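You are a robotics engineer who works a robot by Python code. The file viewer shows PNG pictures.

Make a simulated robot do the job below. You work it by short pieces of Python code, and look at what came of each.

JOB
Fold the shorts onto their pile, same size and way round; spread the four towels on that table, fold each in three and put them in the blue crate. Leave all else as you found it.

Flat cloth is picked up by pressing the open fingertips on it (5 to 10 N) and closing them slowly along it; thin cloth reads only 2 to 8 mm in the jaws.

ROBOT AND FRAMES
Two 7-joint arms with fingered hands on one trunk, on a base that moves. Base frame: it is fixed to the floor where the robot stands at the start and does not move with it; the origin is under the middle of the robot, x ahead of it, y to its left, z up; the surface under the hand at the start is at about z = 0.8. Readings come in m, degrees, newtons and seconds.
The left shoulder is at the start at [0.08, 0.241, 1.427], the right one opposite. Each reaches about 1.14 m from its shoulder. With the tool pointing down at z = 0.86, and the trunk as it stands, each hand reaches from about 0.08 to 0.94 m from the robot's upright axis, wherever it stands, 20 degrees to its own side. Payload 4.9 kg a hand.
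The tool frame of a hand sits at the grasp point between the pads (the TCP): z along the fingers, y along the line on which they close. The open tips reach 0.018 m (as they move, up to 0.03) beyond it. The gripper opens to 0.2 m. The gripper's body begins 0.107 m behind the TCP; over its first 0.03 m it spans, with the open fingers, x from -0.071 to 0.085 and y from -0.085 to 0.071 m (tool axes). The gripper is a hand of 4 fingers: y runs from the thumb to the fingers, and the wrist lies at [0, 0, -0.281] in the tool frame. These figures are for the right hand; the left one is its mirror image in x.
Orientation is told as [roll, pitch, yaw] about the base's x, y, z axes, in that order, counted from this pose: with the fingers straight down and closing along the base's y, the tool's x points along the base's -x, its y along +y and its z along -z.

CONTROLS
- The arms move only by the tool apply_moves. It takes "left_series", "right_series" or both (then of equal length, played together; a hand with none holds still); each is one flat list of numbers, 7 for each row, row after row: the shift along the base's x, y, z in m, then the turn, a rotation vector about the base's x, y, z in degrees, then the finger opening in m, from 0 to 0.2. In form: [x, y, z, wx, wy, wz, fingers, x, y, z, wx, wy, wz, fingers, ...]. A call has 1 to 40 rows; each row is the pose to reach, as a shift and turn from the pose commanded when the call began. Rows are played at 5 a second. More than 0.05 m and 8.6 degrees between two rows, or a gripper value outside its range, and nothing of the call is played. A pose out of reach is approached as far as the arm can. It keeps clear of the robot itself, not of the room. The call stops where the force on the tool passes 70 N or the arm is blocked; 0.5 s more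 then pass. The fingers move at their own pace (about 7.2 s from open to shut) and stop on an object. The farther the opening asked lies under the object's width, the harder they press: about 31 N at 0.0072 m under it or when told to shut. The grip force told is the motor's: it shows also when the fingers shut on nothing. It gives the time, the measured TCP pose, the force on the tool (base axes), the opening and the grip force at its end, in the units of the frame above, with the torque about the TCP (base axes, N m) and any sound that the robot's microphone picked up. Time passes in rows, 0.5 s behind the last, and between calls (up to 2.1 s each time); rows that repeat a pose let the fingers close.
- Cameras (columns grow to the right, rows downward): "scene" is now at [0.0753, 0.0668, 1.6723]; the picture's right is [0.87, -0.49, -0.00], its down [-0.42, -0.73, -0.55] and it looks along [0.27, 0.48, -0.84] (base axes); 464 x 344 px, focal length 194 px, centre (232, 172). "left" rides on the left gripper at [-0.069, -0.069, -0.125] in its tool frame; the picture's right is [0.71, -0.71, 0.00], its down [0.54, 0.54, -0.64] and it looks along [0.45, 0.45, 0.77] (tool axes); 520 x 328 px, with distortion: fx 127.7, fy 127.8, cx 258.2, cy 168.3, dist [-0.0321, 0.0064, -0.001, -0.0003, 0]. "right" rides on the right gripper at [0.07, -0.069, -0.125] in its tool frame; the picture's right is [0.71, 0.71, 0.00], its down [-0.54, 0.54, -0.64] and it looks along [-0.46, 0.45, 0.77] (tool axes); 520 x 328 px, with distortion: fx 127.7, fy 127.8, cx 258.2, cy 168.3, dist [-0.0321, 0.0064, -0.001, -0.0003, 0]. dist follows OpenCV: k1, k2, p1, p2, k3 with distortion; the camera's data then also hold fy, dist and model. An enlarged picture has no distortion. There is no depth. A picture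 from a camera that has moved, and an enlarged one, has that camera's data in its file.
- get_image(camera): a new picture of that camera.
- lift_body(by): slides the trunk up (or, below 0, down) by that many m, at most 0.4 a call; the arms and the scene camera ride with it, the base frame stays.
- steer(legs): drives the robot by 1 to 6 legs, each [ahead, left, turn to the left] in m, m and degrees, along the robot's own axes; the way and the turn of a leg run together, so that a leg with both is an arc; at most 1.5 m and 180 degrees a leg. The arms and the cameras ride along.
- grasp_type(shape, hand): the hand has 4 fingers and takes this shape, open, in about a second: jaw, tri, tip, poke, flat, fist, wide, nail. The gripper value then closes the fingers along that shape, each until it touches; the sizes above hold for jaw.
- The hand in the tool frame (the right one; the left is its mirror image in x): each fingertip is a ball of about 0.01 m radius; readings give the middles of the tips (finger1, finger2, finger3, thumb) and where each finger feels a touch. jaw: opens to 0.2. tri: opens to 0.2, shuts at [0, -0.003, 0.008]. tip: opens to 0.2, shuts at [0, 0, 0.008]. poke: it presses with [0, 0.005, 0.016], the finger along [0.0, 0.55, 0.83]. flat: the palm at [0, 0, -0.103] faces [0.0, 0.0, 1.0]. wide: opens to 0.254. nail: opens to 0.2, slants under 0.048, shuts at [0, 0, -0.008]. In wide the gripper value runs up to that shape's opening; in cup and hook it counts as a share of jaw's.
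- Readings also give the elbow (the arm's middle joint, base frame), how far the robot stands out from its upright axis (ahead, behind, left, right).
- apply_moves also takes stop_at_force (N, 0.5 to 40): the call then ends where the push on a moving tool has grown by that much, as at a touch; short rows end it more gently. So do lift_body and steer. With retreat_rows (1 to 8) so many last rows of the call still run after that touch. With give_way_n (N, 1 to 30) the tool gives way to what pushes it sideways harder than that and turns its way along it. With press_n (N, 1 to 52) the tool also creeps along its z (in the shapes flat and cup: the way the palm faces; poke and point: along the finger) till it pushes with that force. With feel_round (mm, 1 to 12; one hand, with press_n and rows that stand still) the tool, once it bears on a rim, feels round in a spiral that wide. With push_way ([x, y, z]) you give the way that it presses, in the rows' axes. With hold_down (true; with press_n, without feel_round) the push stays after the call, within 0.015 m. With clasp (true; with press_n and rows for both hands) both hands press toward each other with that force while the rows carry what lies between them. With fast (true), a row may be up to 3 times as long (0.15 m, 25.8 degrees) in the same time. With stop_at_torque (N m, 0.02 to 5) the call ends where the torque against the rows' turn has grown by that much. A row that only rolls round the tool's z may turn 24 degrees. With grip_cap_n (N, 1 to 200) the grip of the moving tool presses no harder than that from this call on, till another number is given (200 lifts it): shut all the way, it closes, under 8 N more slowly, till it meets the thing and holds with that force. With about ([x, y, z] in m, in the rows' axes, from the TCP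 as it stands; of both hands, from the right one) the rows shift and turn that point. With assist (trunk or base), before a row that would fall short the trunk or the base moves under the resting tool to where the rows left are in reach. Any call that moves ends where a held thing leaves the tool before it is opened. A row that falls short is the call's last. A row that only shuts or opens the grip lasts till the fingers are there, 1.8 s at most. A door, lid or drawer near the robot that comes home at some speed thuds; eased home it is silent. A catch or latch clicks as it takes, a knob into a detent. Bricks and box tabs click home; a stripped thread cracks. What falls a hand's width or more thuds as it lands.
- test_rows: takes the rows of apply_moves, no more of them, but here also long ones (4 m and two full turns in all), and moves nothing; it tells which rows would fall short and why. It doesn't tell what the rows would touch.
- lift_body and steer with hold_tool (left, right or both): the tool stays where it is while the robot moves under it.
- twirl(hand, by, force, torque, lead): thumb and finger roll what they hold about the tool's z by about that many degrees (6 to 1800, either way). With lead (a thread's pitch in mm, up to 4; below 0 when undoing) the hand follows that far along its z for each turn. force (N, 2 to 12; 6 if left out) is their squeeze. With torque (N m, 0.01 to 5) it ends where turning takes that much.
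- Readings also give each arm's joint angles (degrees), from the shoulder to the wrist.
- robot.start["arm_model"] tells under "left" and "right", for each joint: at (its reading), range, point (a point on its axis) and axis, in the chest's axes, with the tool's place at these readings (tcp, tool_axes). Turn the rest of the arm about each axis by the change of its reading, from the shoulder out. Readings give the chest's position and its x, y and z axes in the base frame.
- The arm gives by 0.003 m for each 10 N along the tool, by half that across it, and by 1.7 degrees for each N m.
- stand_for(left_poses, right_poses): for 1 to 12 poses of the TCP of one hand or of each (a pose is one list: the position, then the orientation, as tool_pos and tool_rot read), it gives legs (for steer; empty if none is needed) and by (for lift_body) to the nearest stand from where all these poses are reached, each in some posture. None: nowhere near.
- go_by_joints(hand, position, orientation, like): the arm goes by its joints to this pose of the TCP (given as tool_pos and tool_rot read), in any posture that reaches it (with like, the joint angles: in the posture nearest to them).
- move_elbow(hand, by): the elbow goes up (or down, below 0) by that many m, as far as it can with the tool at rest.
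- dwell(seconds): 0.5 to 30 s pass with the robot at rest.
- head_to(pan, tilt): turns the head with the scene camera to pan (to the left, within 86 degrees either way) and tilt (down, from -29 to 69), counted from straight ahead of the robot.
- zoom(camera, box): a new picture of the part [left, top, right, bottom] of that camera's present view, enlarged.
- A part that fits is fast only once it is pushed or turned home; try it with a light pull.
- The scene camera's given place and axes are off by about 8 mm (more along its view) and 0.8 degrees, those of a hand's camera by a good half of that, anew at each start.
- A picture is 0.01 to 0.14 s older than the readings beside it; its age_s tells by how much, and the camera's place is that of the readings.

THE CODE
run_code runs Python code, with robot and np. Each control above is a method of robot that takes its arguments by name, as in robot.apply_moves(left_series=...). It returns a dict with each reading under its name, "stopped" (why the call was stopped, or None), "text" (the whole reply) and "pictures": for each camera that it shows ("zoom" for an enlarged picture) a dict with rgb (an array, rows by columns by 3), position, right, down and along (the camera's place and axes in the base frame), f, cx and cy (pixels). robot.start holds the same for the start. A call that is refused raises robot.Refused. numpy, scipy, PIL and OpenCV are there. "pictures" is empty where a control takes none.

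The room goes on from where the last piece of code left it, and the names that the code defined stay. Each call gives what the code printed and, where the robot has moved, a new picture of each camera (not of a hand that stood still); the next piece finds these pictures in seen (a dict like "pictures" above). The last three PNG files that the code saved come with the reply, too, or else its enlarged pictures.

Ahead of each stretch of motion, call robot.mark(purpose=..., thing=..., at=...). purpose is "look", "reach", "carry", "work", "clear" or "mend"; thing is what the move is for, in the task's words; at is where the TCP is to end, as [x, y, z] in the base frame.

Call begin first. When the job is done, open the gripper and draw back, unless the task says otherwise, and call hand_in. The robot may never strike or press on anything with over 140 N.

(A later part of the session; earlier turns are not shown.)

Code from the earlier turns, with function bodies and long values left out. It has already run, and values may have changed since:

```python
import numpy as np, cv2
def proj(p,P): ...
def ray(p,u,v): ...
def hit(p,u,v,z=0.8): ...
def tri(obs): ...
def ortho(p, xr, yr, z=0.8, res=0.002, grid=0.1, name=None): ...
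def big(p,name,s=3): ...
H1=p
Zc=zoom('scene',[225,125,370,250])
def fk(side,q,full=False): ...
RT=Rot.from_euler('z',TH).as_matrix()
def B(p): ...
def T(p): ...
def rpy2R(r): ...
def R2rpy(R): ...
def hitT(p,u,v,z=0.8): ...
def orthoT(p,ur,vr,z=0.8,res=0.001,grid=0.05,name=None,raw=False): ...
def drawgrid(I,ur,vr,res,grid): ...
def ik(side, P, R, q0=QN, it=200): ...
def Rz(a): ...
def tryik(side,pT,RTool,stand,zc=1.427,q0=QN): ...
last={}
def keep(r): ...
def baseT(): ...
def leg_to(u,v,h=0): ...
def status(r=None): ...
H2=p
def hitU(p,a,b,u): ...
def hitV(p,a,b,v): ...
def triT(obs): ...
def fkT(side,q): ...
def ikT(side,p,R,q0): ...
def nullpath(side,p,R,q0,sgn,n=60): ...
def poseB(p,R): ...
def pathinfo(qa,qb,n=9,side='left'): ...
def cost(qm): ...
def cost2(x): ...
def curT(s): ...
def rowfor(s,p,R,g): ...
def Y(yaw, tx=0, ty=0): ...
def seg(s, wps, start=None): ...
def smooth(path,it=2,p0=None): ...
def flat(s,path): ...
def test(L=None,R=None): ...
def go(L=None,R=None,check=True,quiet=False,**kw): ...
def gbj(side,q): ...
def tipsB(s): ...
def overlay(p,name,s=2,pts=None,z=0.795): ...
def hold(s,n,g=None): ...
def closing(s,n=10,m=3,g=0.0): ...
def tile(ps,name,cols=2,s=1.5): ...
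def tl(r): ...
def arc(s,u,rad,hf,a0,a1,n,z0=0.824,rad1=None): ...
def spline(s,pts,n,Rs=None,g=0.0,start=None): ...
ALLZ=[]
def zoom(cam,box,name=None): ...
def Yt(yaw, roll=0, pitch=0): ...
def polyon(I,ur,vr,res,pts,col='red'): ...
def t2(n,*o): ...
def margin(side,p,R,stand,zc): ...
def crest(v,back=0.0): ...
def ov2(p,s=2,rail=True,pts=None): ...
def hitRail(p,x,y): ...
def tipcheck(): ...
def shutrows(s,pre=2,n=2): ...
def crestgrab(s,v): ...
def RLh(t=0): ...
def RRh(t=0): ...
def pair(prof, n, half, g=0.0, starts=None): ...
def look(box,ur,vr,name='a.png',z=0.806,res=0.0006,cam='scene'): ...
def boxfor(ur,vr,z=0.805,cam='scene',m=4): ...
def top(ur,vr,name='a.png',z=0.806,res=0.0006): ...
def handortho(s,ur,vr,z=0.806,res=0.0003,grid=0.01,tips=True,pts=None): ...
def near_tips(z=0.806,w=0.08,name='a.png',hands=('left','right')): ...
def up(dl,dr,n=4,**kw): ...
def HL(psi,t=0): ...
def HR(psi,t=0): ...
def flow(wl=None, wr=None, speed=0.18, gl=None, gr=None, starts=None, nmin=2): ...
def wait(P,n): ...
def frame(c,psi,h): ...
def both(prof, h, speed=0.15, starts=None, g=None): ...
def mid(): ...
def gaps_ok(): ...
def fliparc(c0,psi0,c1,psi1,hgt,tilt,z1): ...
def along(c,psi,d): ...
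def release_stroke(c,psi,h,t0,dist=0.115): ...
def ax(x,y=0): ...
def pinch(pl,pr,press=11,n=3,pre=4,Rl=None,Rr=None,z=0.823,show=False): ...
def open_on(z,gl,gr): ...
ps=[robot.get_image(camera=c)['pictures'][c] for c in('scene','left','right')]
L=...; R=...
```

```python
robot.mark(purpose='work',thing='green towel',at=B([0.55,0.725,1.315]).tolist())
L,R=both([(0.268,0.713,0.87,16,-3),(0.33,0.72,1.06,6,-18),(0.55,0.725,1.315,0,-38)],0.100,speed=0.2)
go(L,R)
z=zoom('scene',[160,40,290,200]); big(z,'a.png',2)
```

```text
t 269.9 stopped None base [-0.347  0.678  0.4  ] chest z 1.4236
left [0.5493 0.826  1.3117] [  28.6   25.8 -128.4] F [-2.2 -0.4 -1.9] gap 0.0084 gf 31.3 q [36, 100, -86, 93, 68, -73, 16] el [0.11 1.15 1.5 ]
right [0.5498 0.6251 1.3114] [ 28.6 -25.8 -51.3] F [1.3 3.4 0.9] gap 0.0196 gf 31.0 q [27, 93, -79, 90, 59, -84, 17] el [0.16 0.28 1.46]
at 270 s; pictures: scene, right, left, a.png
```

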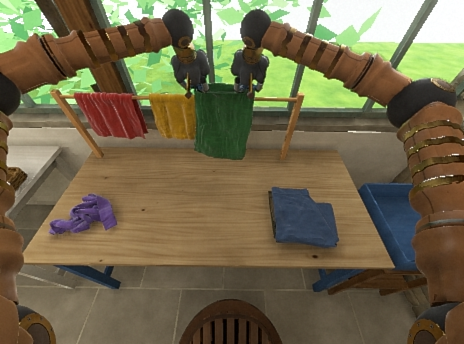

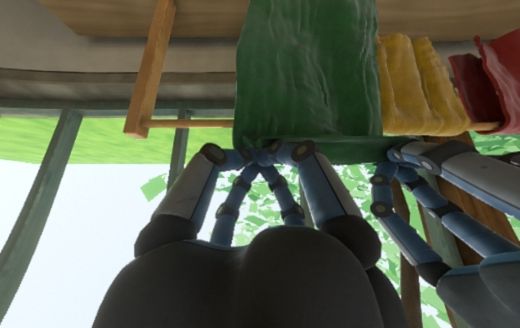

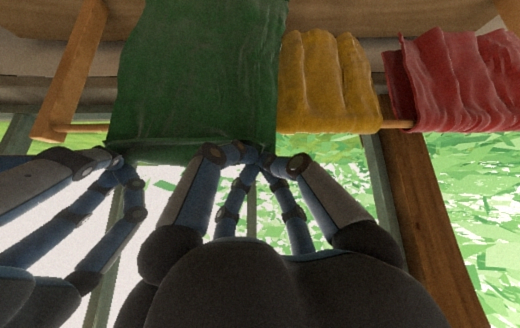

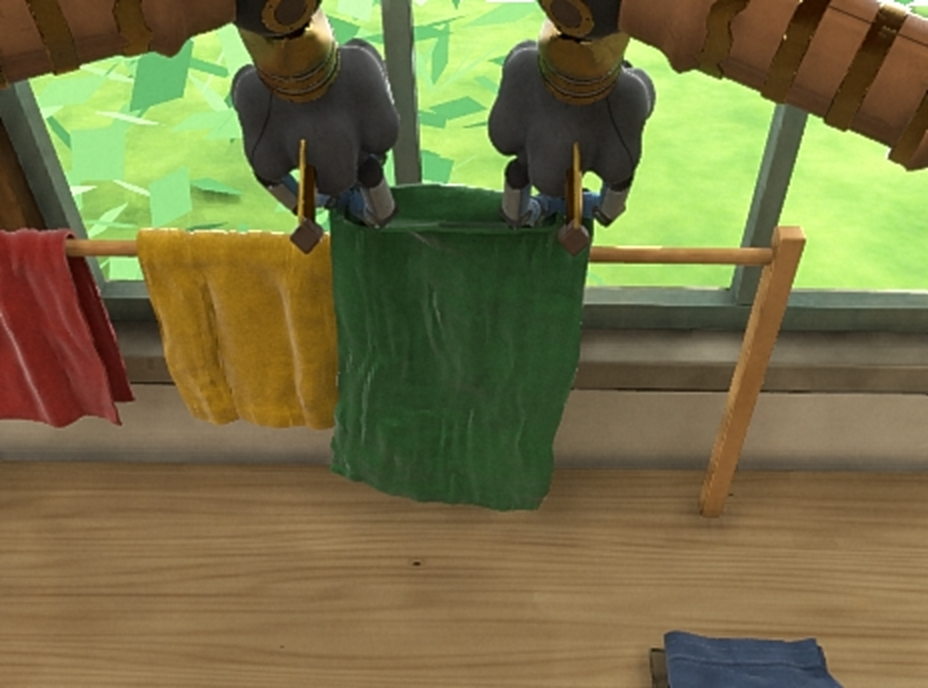

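```python
robot.mark(purpose='work',thing='green towel',at=B([0.09,0.725,0.826]).tolist())
L,R=both([(0.525,0.725,1.25,0,-36),(0.385,0.725,1.10,0,-28),(0.24,0.725,0.955,0,-18),(0.137,0.725,0.862,0,-7),(0.09,0.725,0.826,0,0)],0.100,speed=0.2)
L+=[(L[-1][0],L[-1][1],0.052)]; R+=[(R[-1][0],R[-1][1],0.052)]
go(L,R)
top((0.0,0.62),(0.45,1.02),'c.png')
```

```text
t 275.2 stopped None base [-0.347  0.678  0.4  ] chest z 1.4237
left [0.0895 0.8253 0.8257] [   0.     0.3 -134.9] F [-1.   0.1  0.5] gap 0.0512 gf 0.0 q [49, 70, -126, 123, 51, -74, 41] el [0.02 1.21 1.25]
right [0.0899 0.6236 0.8261] [  0.2  -0.5 -45. ] F [0.9 1.  2.7] gap 0.0538 gf 0.0 q [43, 58, -118, 120, 48, -85, 43] el [0.04 0.22 1.17]
at 275 s; pictures: scene, right, left, c.png
```

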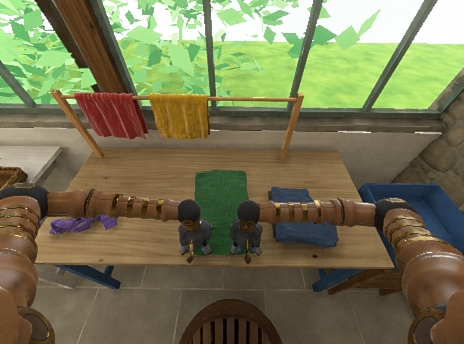

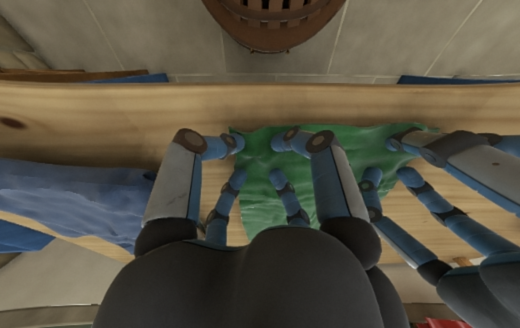

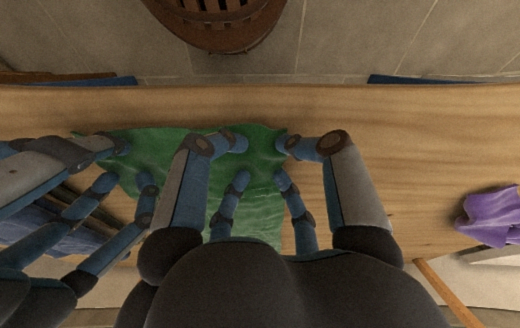

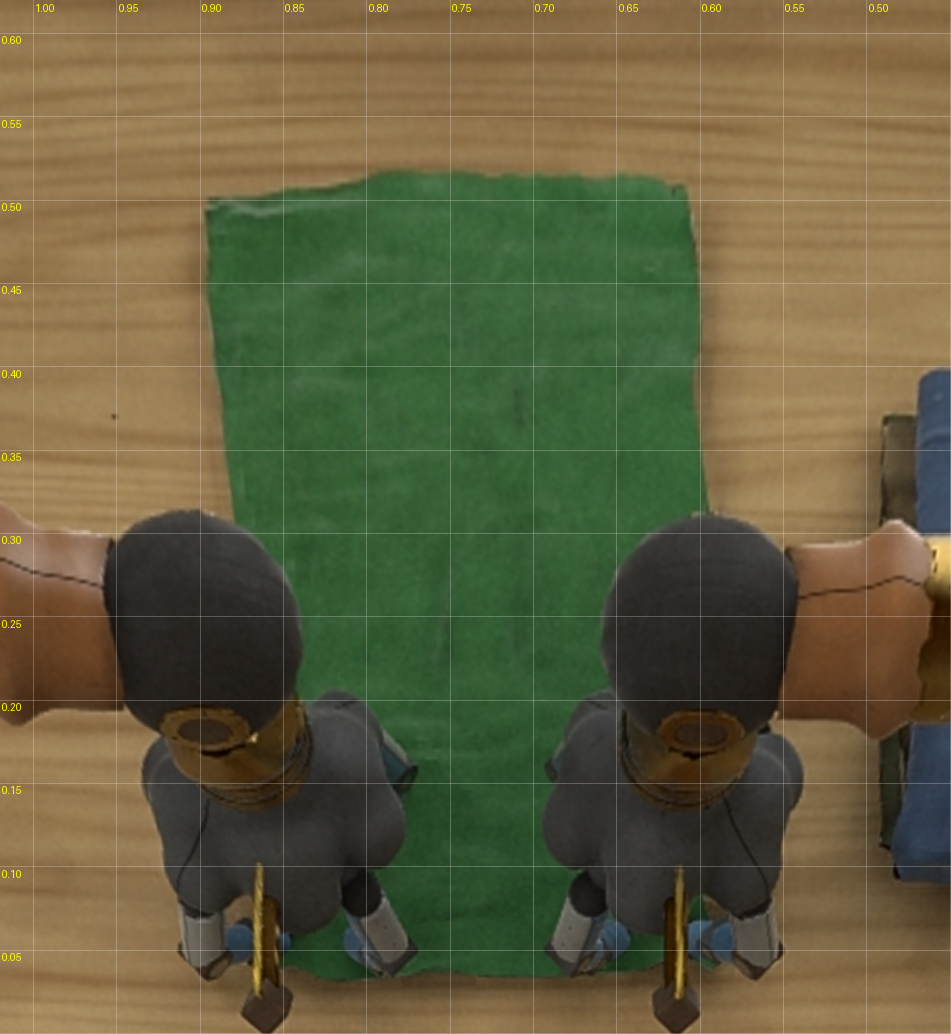

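```python
robot.mark(purpose='reach',thing='green towel',at=B([0.40,0.745,0.86]).tolist())
L,R=flow([((0.10,0.826,0.862),HL(0)),((0.25,0.84,0.885),HL(1)),((0.395,0.851,0.86),HL(2))],[((0.10,0.624,0.862),HR(0)),((0.25,0.63,0.885),HR(1)),((0.402,0.638,0.86),HR(2))],speed=0.2,gl=0.052,gr=0.052)
go(L,R)
near_tips(z=0.806,w=0.09,name='a.png')
top((0.0,0.62),(0.45,1.02),'c.png')
```

```text
t 277.9 stopped None base [-0.347  0.678  0.4  ] chest z 1.4237
left [0.3954 0.8515 0.8597] [   0.2   -0.2 -133.1] F [-1.1 -0.   0.8] gap 0.0512 gf 0.1 q [33, 74, -107, 79, 76, -71, 7] el [0.11 1.12 1.29]
right [0.4023 0.6386 0.86  ] [ -0.1   0.2 -43. ] F [-0.6  0.   0.6] gap 0.0532 gf 0.1 q [21, 66, -95, 72, 69, -78, 8] el [0.13 0.33 1.24]
at 278 s; pictures: scene, right, left, a.png, c.png
```

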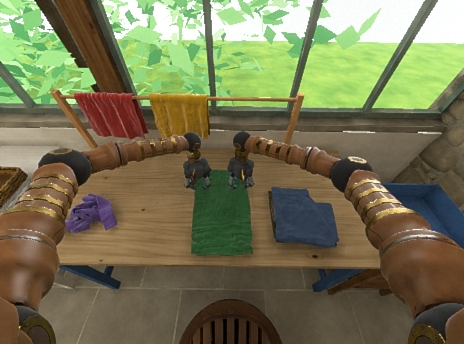

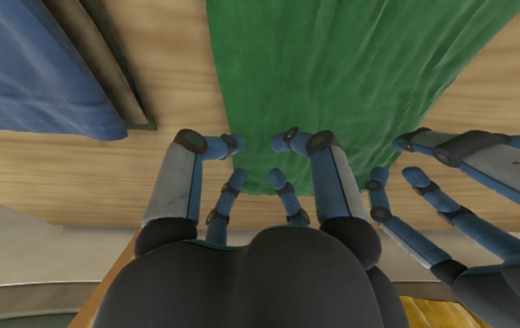

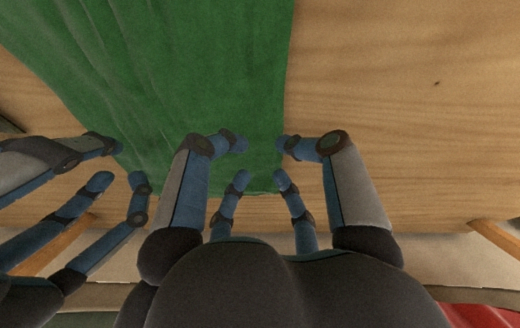

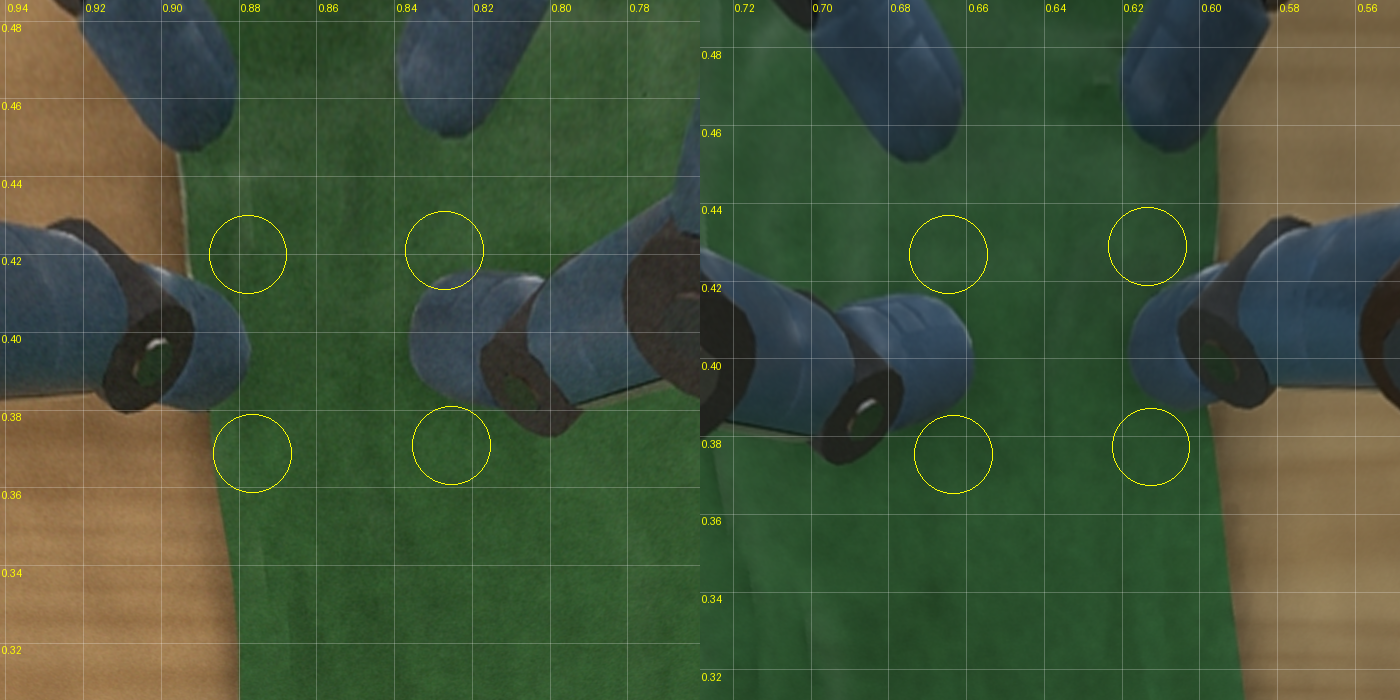

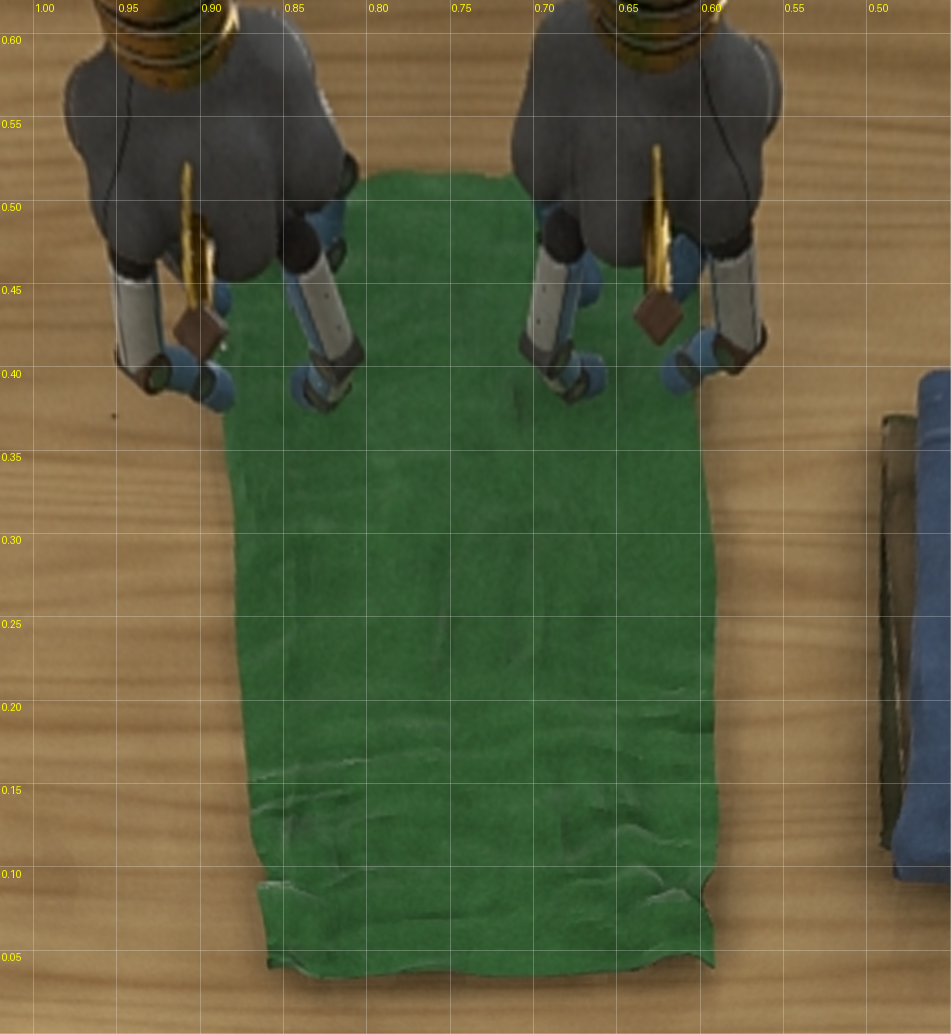

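```python
robot.mark(purpose='reach',thing='green towel',at=B([0.398,0.742,0.822]).tolist())
pinch((0.394,0.849),(0.402,0.635),press=11,Rl=HL(2),Rr=HR(2),z=0.824)
print(mid())
if gaps_ok():
    m,ps,h=mid()
    robot.mark(purpose='work',thing='green towel',at=B([0.10,0.73,0.865]).tolist())
    L,R=both([(0.385,0.741,0.858,2,0),(0.325,0.738,0.912,2,0),(0.225,0.734,0.955,1.5,0),(0.14,0.731,0.915,1,0),(0.098,0.73,0.862,1,0)],h-0.001,speed=0.15)
    go(L,R)
    top((0.0,0.45),(0.5,0.97),'c.png')
    tile([robot.get_image(camera=c)['pictures'][c] for c in('left','right')],'b.png',cols=1,s=2)
```

```text
t 282.8 stopped None base [-0.347  0.678  0.4  ] chest z 1.4236
left [0.3941 0.8472 0.821 ] [   0.    0. -133.] F [ 0.3 -3.7  5.2] gap 0.0123 gf 31.2 q [31, 71, -108, 75, 75, -68, 6] el [0.11 1.11 1.27]
right [0.4028 0.6368 0.8201] [  0.3   0.  -43.1] F [ 1.4  4.5 10.9] gap 0.0154 gf 31.3 q [20, 64, -96, 68, 68, -75, 6] el [0.13 0.34 1.23]
(array([0.39844582, 0.74196626, 0.82055   ]), np.float64(2.355715156587832), np.float64(0.10528152734454421))
t 286.5 stopped None base [-0.347  0.678  0.4  ] chest z 1.4237
left [0.0954 0.8345 0.8598] [ 0.000e+00 -1.000e-01 -1.339e+02] F [ 1.3 -2.6  2.7] gap 0.0123 gf 31.2 q [50, 73, -124, 126, 55, -76, 41] el [0.02 1.22 1.27]
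right [0.0985 0.6255 0.8582] [  0.    0.  -44.1] F [1.  5.5 0.7] gap 0.0154 gf 30.6 q [42, 60, -115, 122, 52, -87, 42] el [0.05 0.22 1.19]
at 286 s; pictures: scene, right, left, c.png, b.png
```

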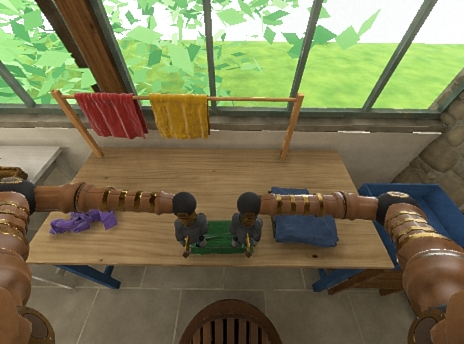

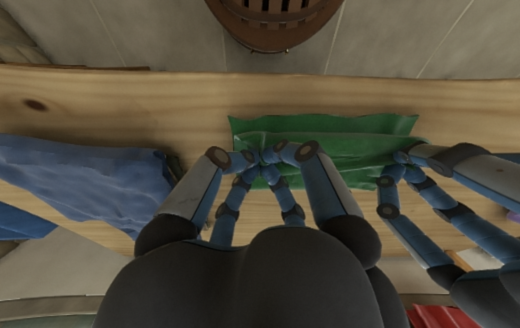

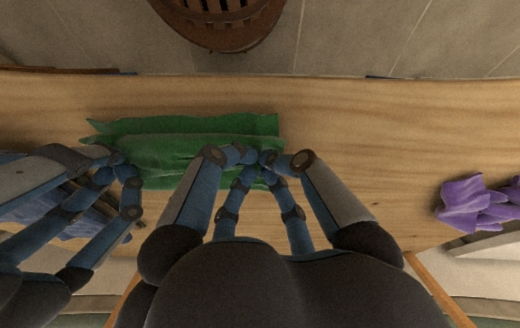

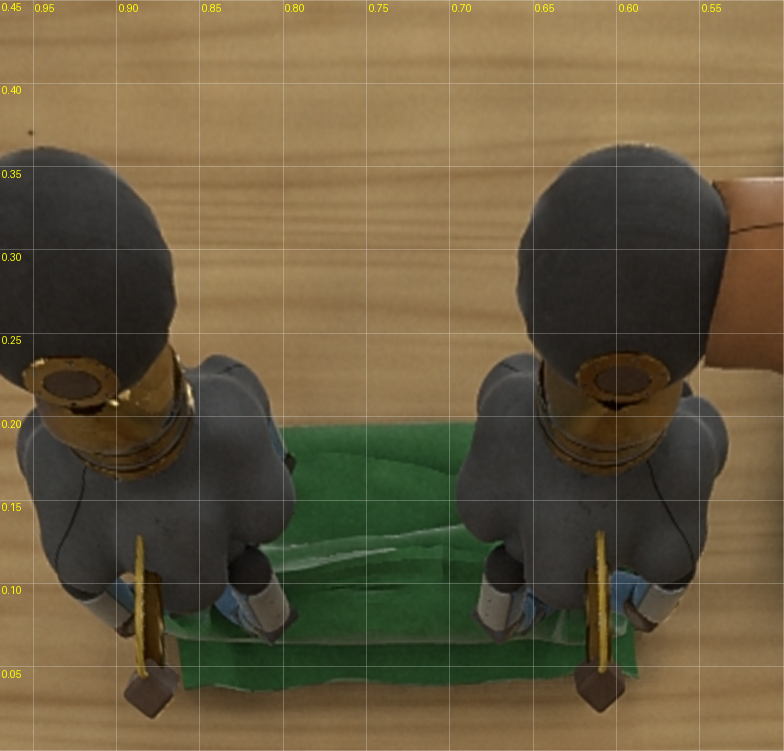

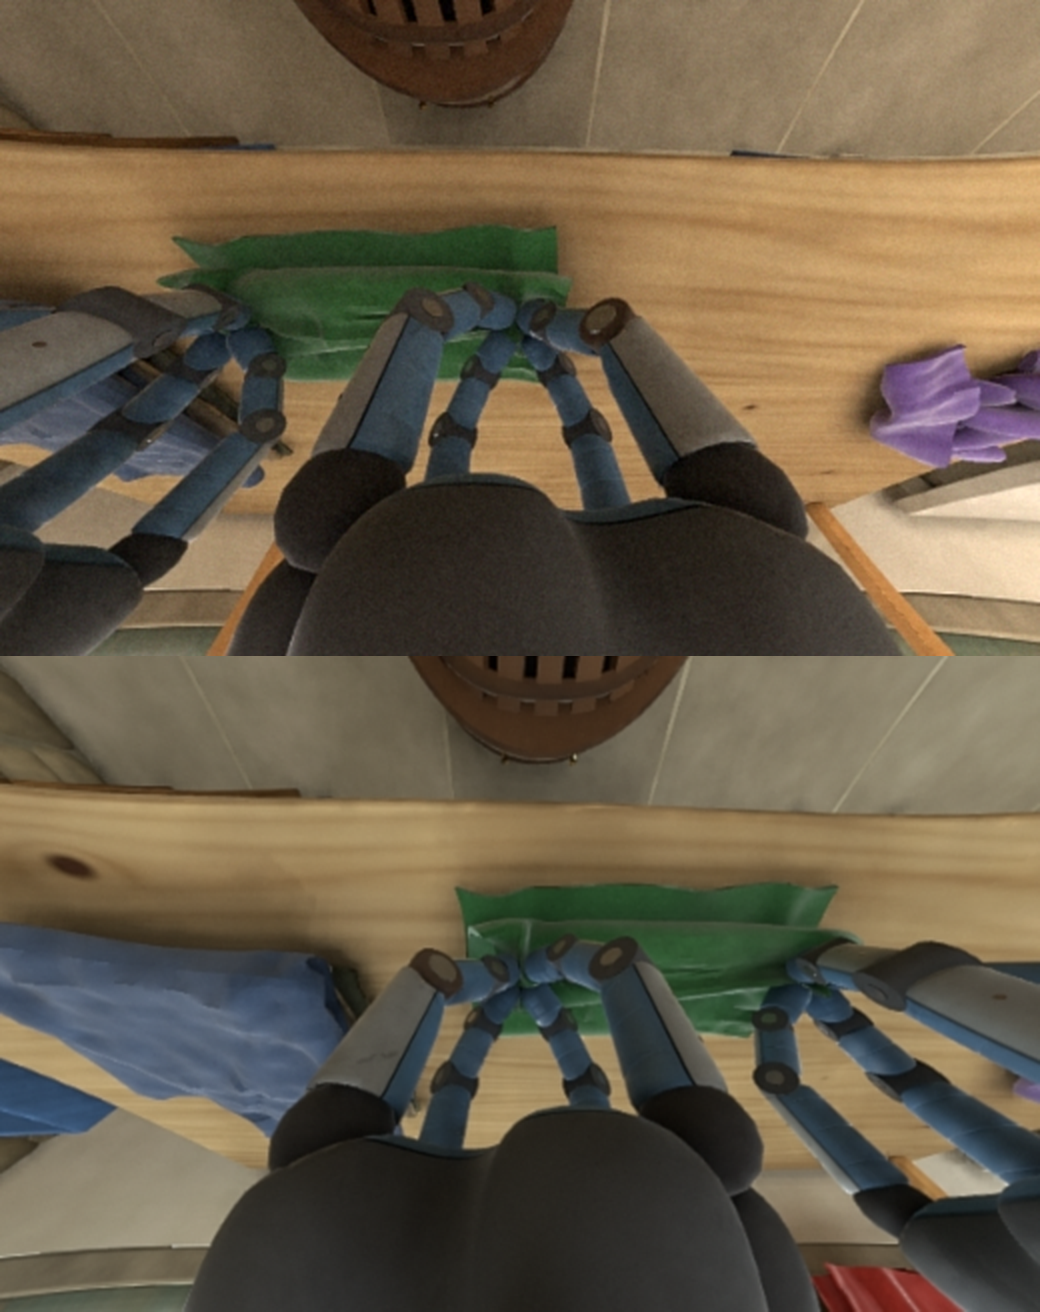

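```python
robot.mark(purpose='work',thing='green towel',at=B([0.086,0.729,0.831]).tolist())
m,ps,h=mid()
L,R=both([(0.086,0.729,0.831,1,0)],h,speed=0.1)
L+=[(L[-1][0],L[-1][1],0.052)]; R+=[(R[-1][0],R[-1][1],0.052)]
go(L,R)
robot.mark(purpose='reach',thing='green towel',at=B([0.17,0.73,0.875]).tolist())
L,R=flow([((0.088,0.834,0.868),HL(1)),((0.17,0.828,0.878),HL(1))],[((0.09,0.624,0.868),HR(1)),((0.173,0.632,0.878),HR(1))],speed=0.16,gl=0.052,gr=0.052)
go(L,R)
near_tips(z=0.812,w=0.13,name='a.png')
top((0.0,0.45),(0.5,0.97),'c.png',z=0.812)
```

```text
t 288.8 stopped None base [-0.347  0.678  0.4  ] chest z 1.4238
left [0.0843 0.8348 0.8307] [-1.00e-01  1.00e-01 -1.34e+02] F [-0.5  0.4  0.9] gap 0.0426 gf 5.8 q [50, 71, -127, 125, 52, -74, 42] el [0.02 1.22 1.25]
right [0.088  0.6228 0.8315] [ -0.2  -0.1 -44.1] F [0.9 0.7 2.3] gap 0.0431 gf 0.1 q [42, 60, -118, 120, 50, -85, 43] el [0.04 0.22 1.18]
t 290.5 stopped None base [-0.347  0.678  0.4  ] chest z 1.4242
left [0.17   0.8276 0.8786] [  -0.2    0.  -134. ] F [-0.  -0.1 -0.3] gap 0.0515 gf 0.1 q [46, 75, -117, 118, 63, -75, 35] el [0.05 1.2  1.29]
right [0.1733 0.6323 0.8781] [ -0.4  -0.1 -44. ] F [0.2 2.7 0.8] gap 0.0518 gf 0.0 q [38, 63, -108, 113, 58, -86, 36] el [0.07 0.23 1.21]
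at 290 s; pictures: scene, right, left, a.png, c.png
```

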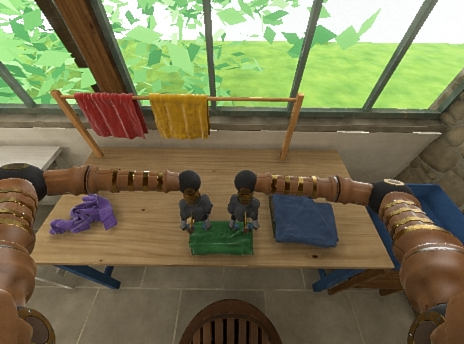

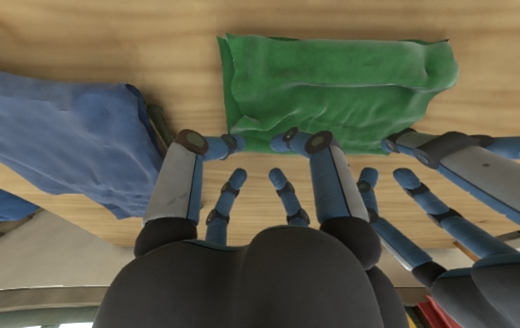

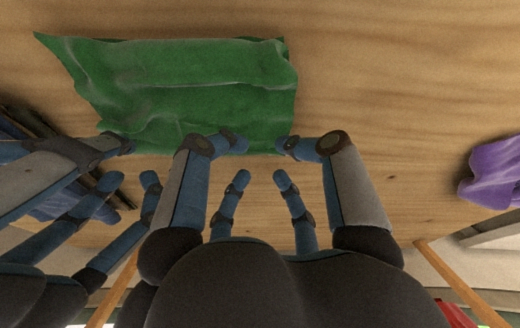

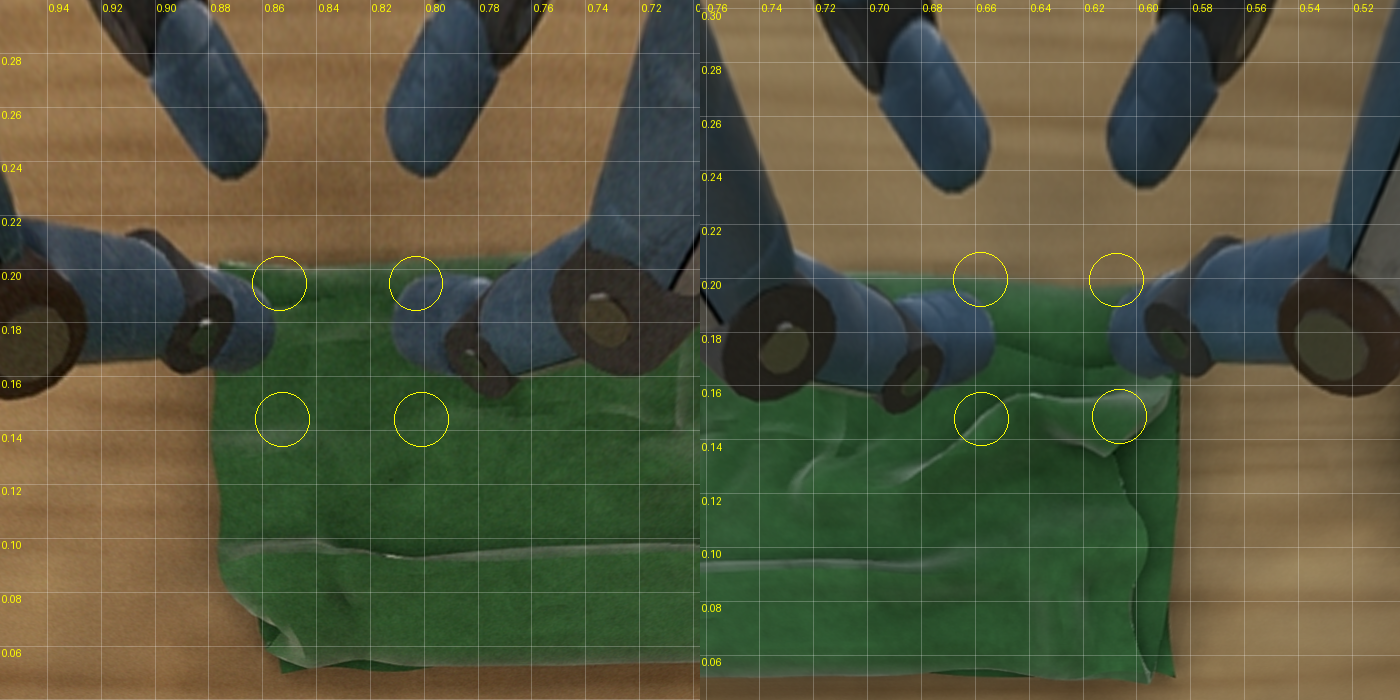

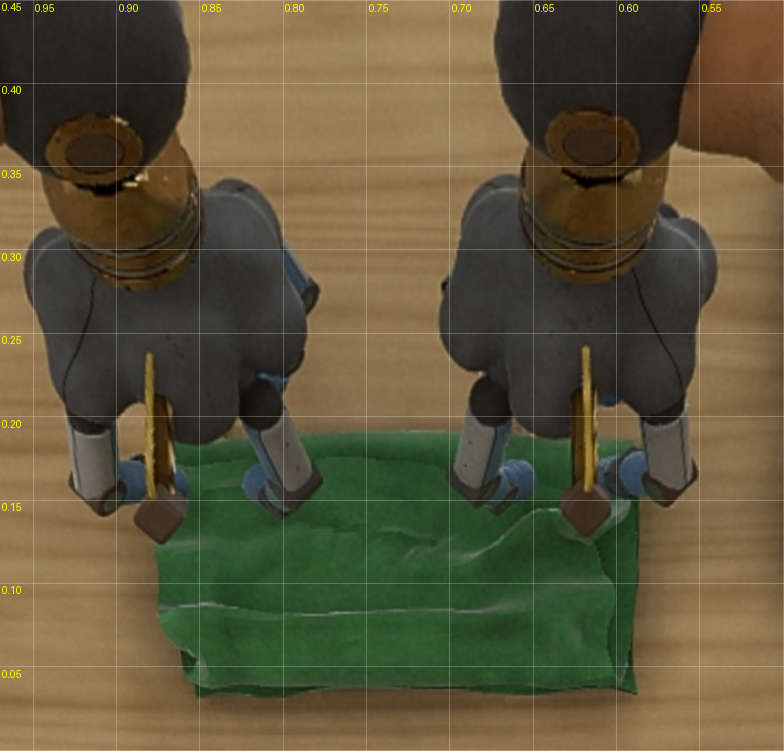

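```python
zl=zoom('left',[20,10,330,190]); zr=zoom('right',[190,10,480,190])
tile([zl,zr],'a.png',cols=1,s=2)
zc=zoom('scene',[340,160,464,290]); big(zc,'b.png',2)
```

```text
at 290 s; pictures: a.png, b.png
```

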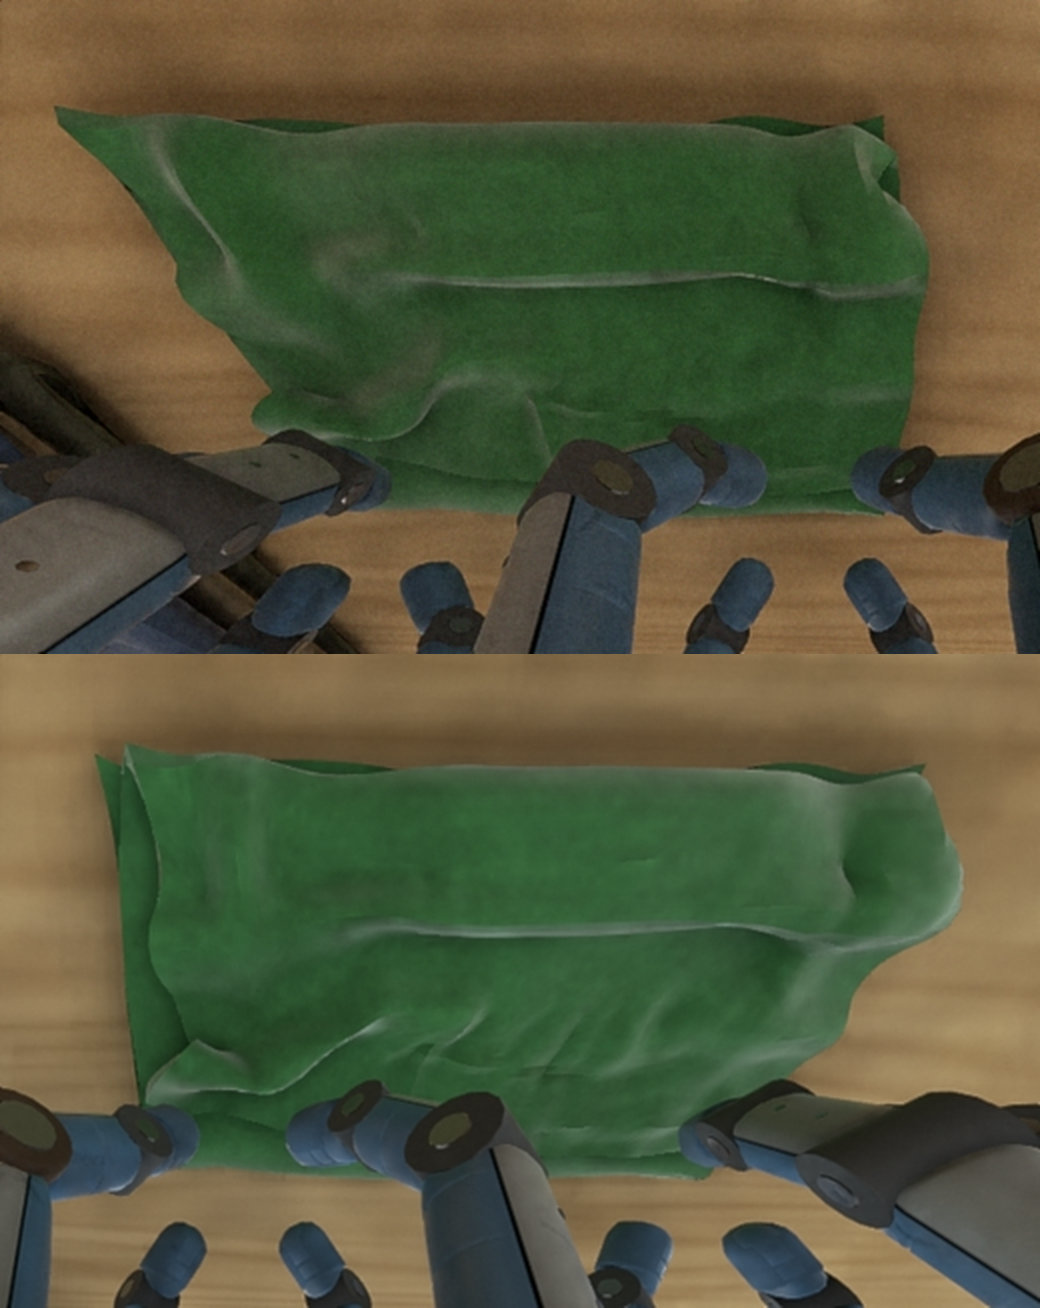

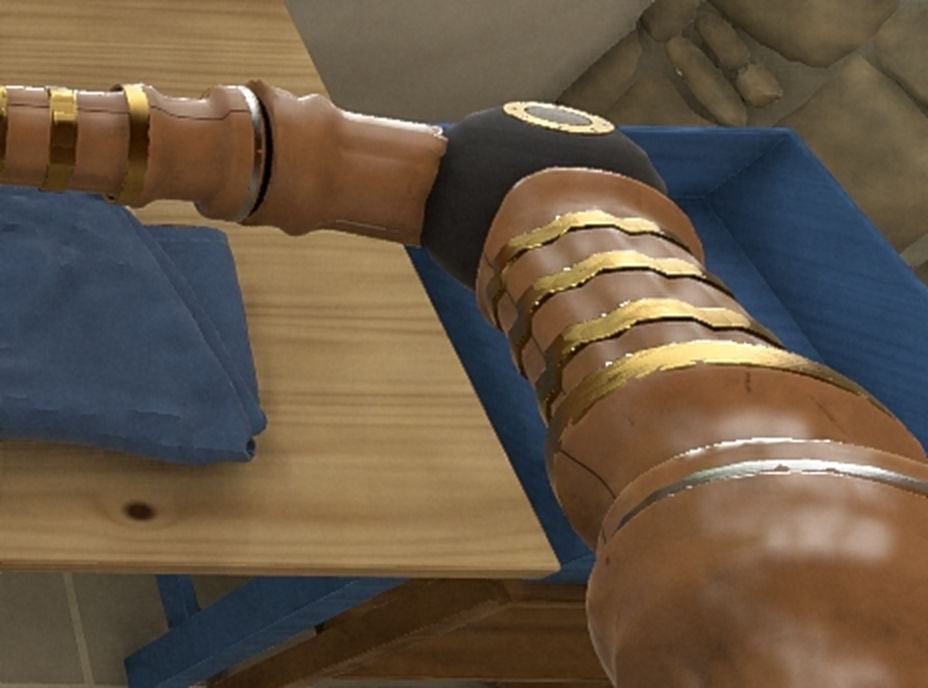

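```python
print(T([0,0,0]), {k:v for k,v in last.items() if 'stand' in k or 'base' in k or 'head' in k or 'reach' in k})
for i,p in enumerate(ALLZ[:25]):
    print(i,p['cam'],p['t'],T(p['position']).round(2),(RT.T@np.array(p['along'])).round(2),p['rgb'].shape,round(p['f']))
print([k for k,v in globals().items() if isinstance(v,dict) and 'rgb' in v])
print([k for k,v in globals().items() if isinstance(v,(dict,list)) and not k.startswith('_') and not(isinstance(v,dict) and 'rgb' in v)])
```

```text
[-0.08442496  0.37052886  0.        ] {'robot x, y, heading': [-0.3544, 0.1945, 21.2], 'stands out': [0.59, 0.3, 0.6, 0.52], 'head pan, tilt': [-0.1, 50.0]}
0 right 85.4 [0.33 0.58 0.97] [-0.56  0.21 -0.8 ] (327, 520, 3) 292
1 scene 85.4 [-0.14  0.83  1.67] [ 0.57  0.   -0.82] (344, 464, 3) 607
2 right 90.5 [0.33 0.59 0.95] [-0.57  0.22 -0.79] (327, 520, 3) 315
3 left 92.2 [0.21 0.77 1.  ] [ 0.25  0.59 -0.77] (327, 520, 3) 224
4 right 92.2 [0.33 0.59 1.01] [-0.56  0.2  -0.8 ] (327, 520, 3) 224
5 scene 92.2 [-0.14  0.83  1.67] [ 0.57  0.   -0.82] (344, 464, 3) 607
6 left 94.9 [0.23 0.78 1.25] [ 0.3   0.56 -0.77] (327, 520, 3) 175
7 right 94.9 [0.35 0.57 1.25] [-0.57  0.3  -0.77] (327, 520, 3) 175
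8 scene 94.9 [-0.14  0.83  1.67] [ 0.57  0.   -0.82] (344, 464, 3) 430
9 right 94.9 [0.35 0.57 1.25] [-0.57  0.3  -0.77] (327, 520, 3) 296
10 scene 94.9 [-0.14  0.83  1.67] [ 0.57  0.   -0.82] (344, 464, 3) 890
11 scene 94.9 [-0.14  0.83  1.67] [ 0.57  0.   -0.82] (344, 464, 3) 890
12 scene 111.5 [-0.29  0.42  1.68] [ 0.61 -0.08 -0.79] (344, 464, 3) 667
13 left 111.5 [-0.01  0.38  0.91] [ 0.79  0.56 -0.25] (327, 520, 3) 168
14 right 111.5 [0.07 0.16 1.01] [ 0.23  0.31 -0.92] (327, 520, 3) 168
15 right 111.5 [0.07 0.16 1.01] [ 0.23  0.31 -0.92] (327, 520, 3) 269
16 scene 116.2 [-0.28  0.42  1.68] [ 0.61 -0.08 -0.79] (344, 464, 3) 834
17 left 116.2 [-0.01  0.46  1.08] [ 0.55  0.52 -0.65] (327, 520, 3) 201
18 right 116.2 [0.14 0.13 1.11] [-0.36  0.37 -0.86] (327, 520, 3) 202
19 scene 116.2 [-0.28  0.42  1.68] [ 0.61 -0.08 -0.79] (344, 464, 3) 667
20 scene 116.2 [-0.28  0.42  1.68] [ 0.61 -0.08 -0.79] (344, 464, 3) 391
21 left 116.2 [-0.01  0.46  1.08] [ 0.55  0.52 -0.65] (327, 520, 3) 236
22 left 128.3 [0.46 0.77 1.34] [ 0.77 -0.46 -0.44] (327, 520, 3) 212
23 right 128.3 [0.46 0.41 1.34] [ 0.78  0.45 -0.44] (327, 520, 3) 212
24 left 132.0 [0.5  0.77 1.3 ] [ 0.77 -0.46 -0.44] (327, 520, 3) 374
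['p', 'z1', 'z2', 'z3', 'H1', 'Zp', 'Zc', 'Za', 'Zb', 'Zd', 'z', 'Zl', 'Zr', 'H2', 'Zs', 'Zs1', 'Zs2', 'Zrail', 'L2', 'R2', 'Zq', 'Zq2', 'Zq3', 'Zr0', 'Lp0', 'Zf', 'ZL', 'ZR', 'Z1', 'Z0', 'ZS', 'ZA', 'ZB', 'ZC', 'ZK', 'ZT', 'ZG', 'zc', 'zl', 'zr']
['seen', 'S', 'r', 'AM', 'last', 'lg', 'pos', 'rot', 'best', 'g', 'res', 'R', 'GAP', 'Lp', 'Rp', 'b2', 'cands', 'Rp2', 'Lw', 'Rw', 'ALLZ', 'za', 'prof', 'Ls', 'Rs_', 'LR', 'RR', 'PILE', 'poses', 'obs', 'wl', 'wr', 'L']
at 290 s; pictures: none, as the robot has not moved
```

```python
for k in ['H1','H2','Zc','z1','z2','z3','Zp']:
    p=globals()[k]; print(k,T(p['position']).round(2),(RT.T@np.array(p['along'])).round(2),round(p['f']))
tile([robot.start['pictures']['scene'],H1,H2,Zc],'a.png',cols=2,s=1.5)
tile([robot.start['pictures']['right'],robot.get_image(camera='right')['pictures']['right']],'b.png',cols=1,s=2)
```

```text
H1 [0.01 0.31 1.67] [ 0.43 -0.31 -0.85] 194
H2 [-0.14  0.83  1.67] [ 0.57 -0.   -0.82] 194
Zc [0.01 0.31 1.67] [ 0.43 -0.31 -0.85] 534
z1 [0.54 0.63 1.34] [-0.26  0.59 -0.77] 333
z2 [0.29 0.16 1.31] [ 0.59  0.26 -0.77] 251
z3 [0.29 0.16 1.31] [ 0.59  0.26 -0.77] 286
Zp [0.01 0.31 1.67] [ 0.43 -0.31 -0.85] 636
at 290 s; pictures: a.png, b.png
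```

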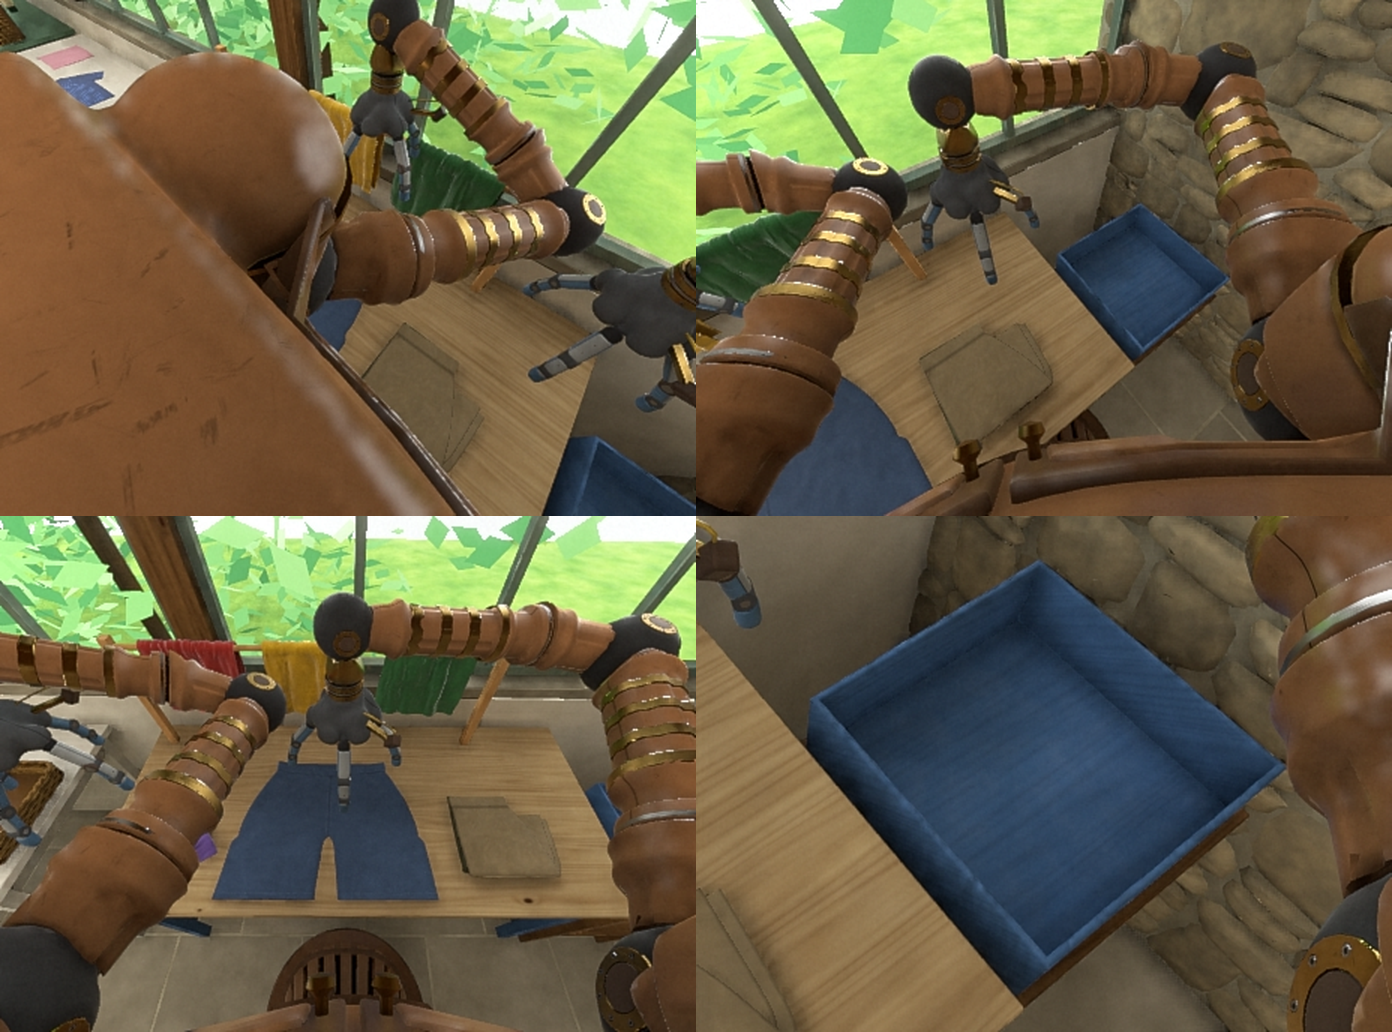

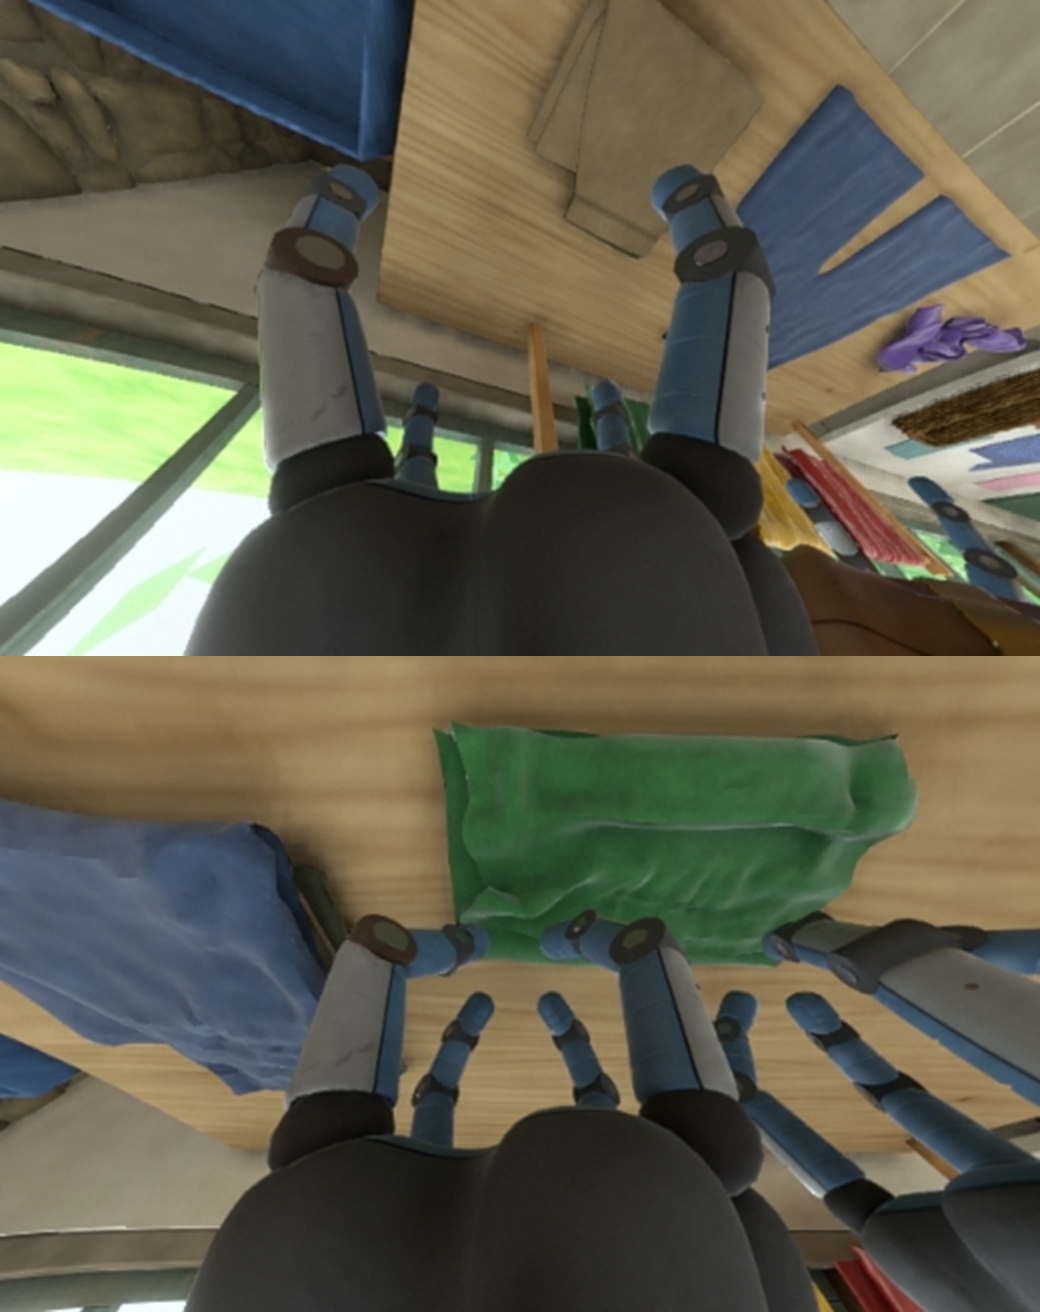

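```python
big(H1,'a.png',3)
for px in [(302.7,253.3),(349,293)]: print(hitT(H1,*px,z=0).round(3))
# crate corners in Zc (tile offset 696,516, scale 1.5)
def zc(x,y): return ((x-696)/1.5,(y-516)/1.5)
for n,pt in dict(farL=(810,699),farR=(1040,561),nearR=(1286,767),nearL=(1046,968)).items(): print(n,hitT(Zc,*zc(*pt),z=0.80).round(3))
for zz in(0.64,0.66,0.68): print(zz,hitT(Zc,*zc(1026,624),z=zz).round(3))
print(robot.start['arm_model']['right'])
```

```text
[-0.107 -0.305 -0.   ]
[-0.495 -0.379  0.   ]
farL [ 0.434 -0.051  0.8  ]
farR [ 0.428 -0.464  0.8  ]
nearR [ 0.014 -0.465  0.8  ]
nearL [ 0.016 -0.049  0.8  ]
0.64 [ 0.422 -0.489  0.64 ]
0.66 [ 0.414 -0.474  0.66 ]
0.68 [ 0.406 -0.458  0.68 ]
{'at': [26.78, 89.73, -83.4, 123.33, 93.19, -95.69, 6.68], 'range': [[-107.0, 107.0], [-66.0, 124.0], [-147.0, 147.0], [2.0, 147.0], [-164.0, 164.0], [-115.0, 115.0], [-172.0, 172.0]], 'point': [[0.0728, -0.2416, 0.1107], [0.0733, -0.2416, 0.0004], [0.1931, -0.302, 0.0003], [0.4911, -0.4064, 0.0049], [0.5167, -0.2712, 0.0206], [0.484, 0.0062, 0.0482], [0.4846, 0.0062, -0.0218]], 'axis': [[0.0047, 0.0004, -1.0], [-0.4505, -0.8927, -0.0025], [0.8928, -0.4505, -0.0008], [-0.0522, -0.1052, 0.9931], [-0.1166, 0.9883, 0.0985], [0.9932, 0.1163, 0.0085], [0.0085, 0.0004, -1.0]], 'slides': [False, False, False, False, False, False, False], 'tcp': [0.4864, 0.0063, -0.2325], 'tool_axes': [[-1.0, 0.0, -0.0085], [0.0, 1.0, 0.0004], [0.0085, 0.0004, -1.0]]}
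at 290 s; pictures: a.png
```

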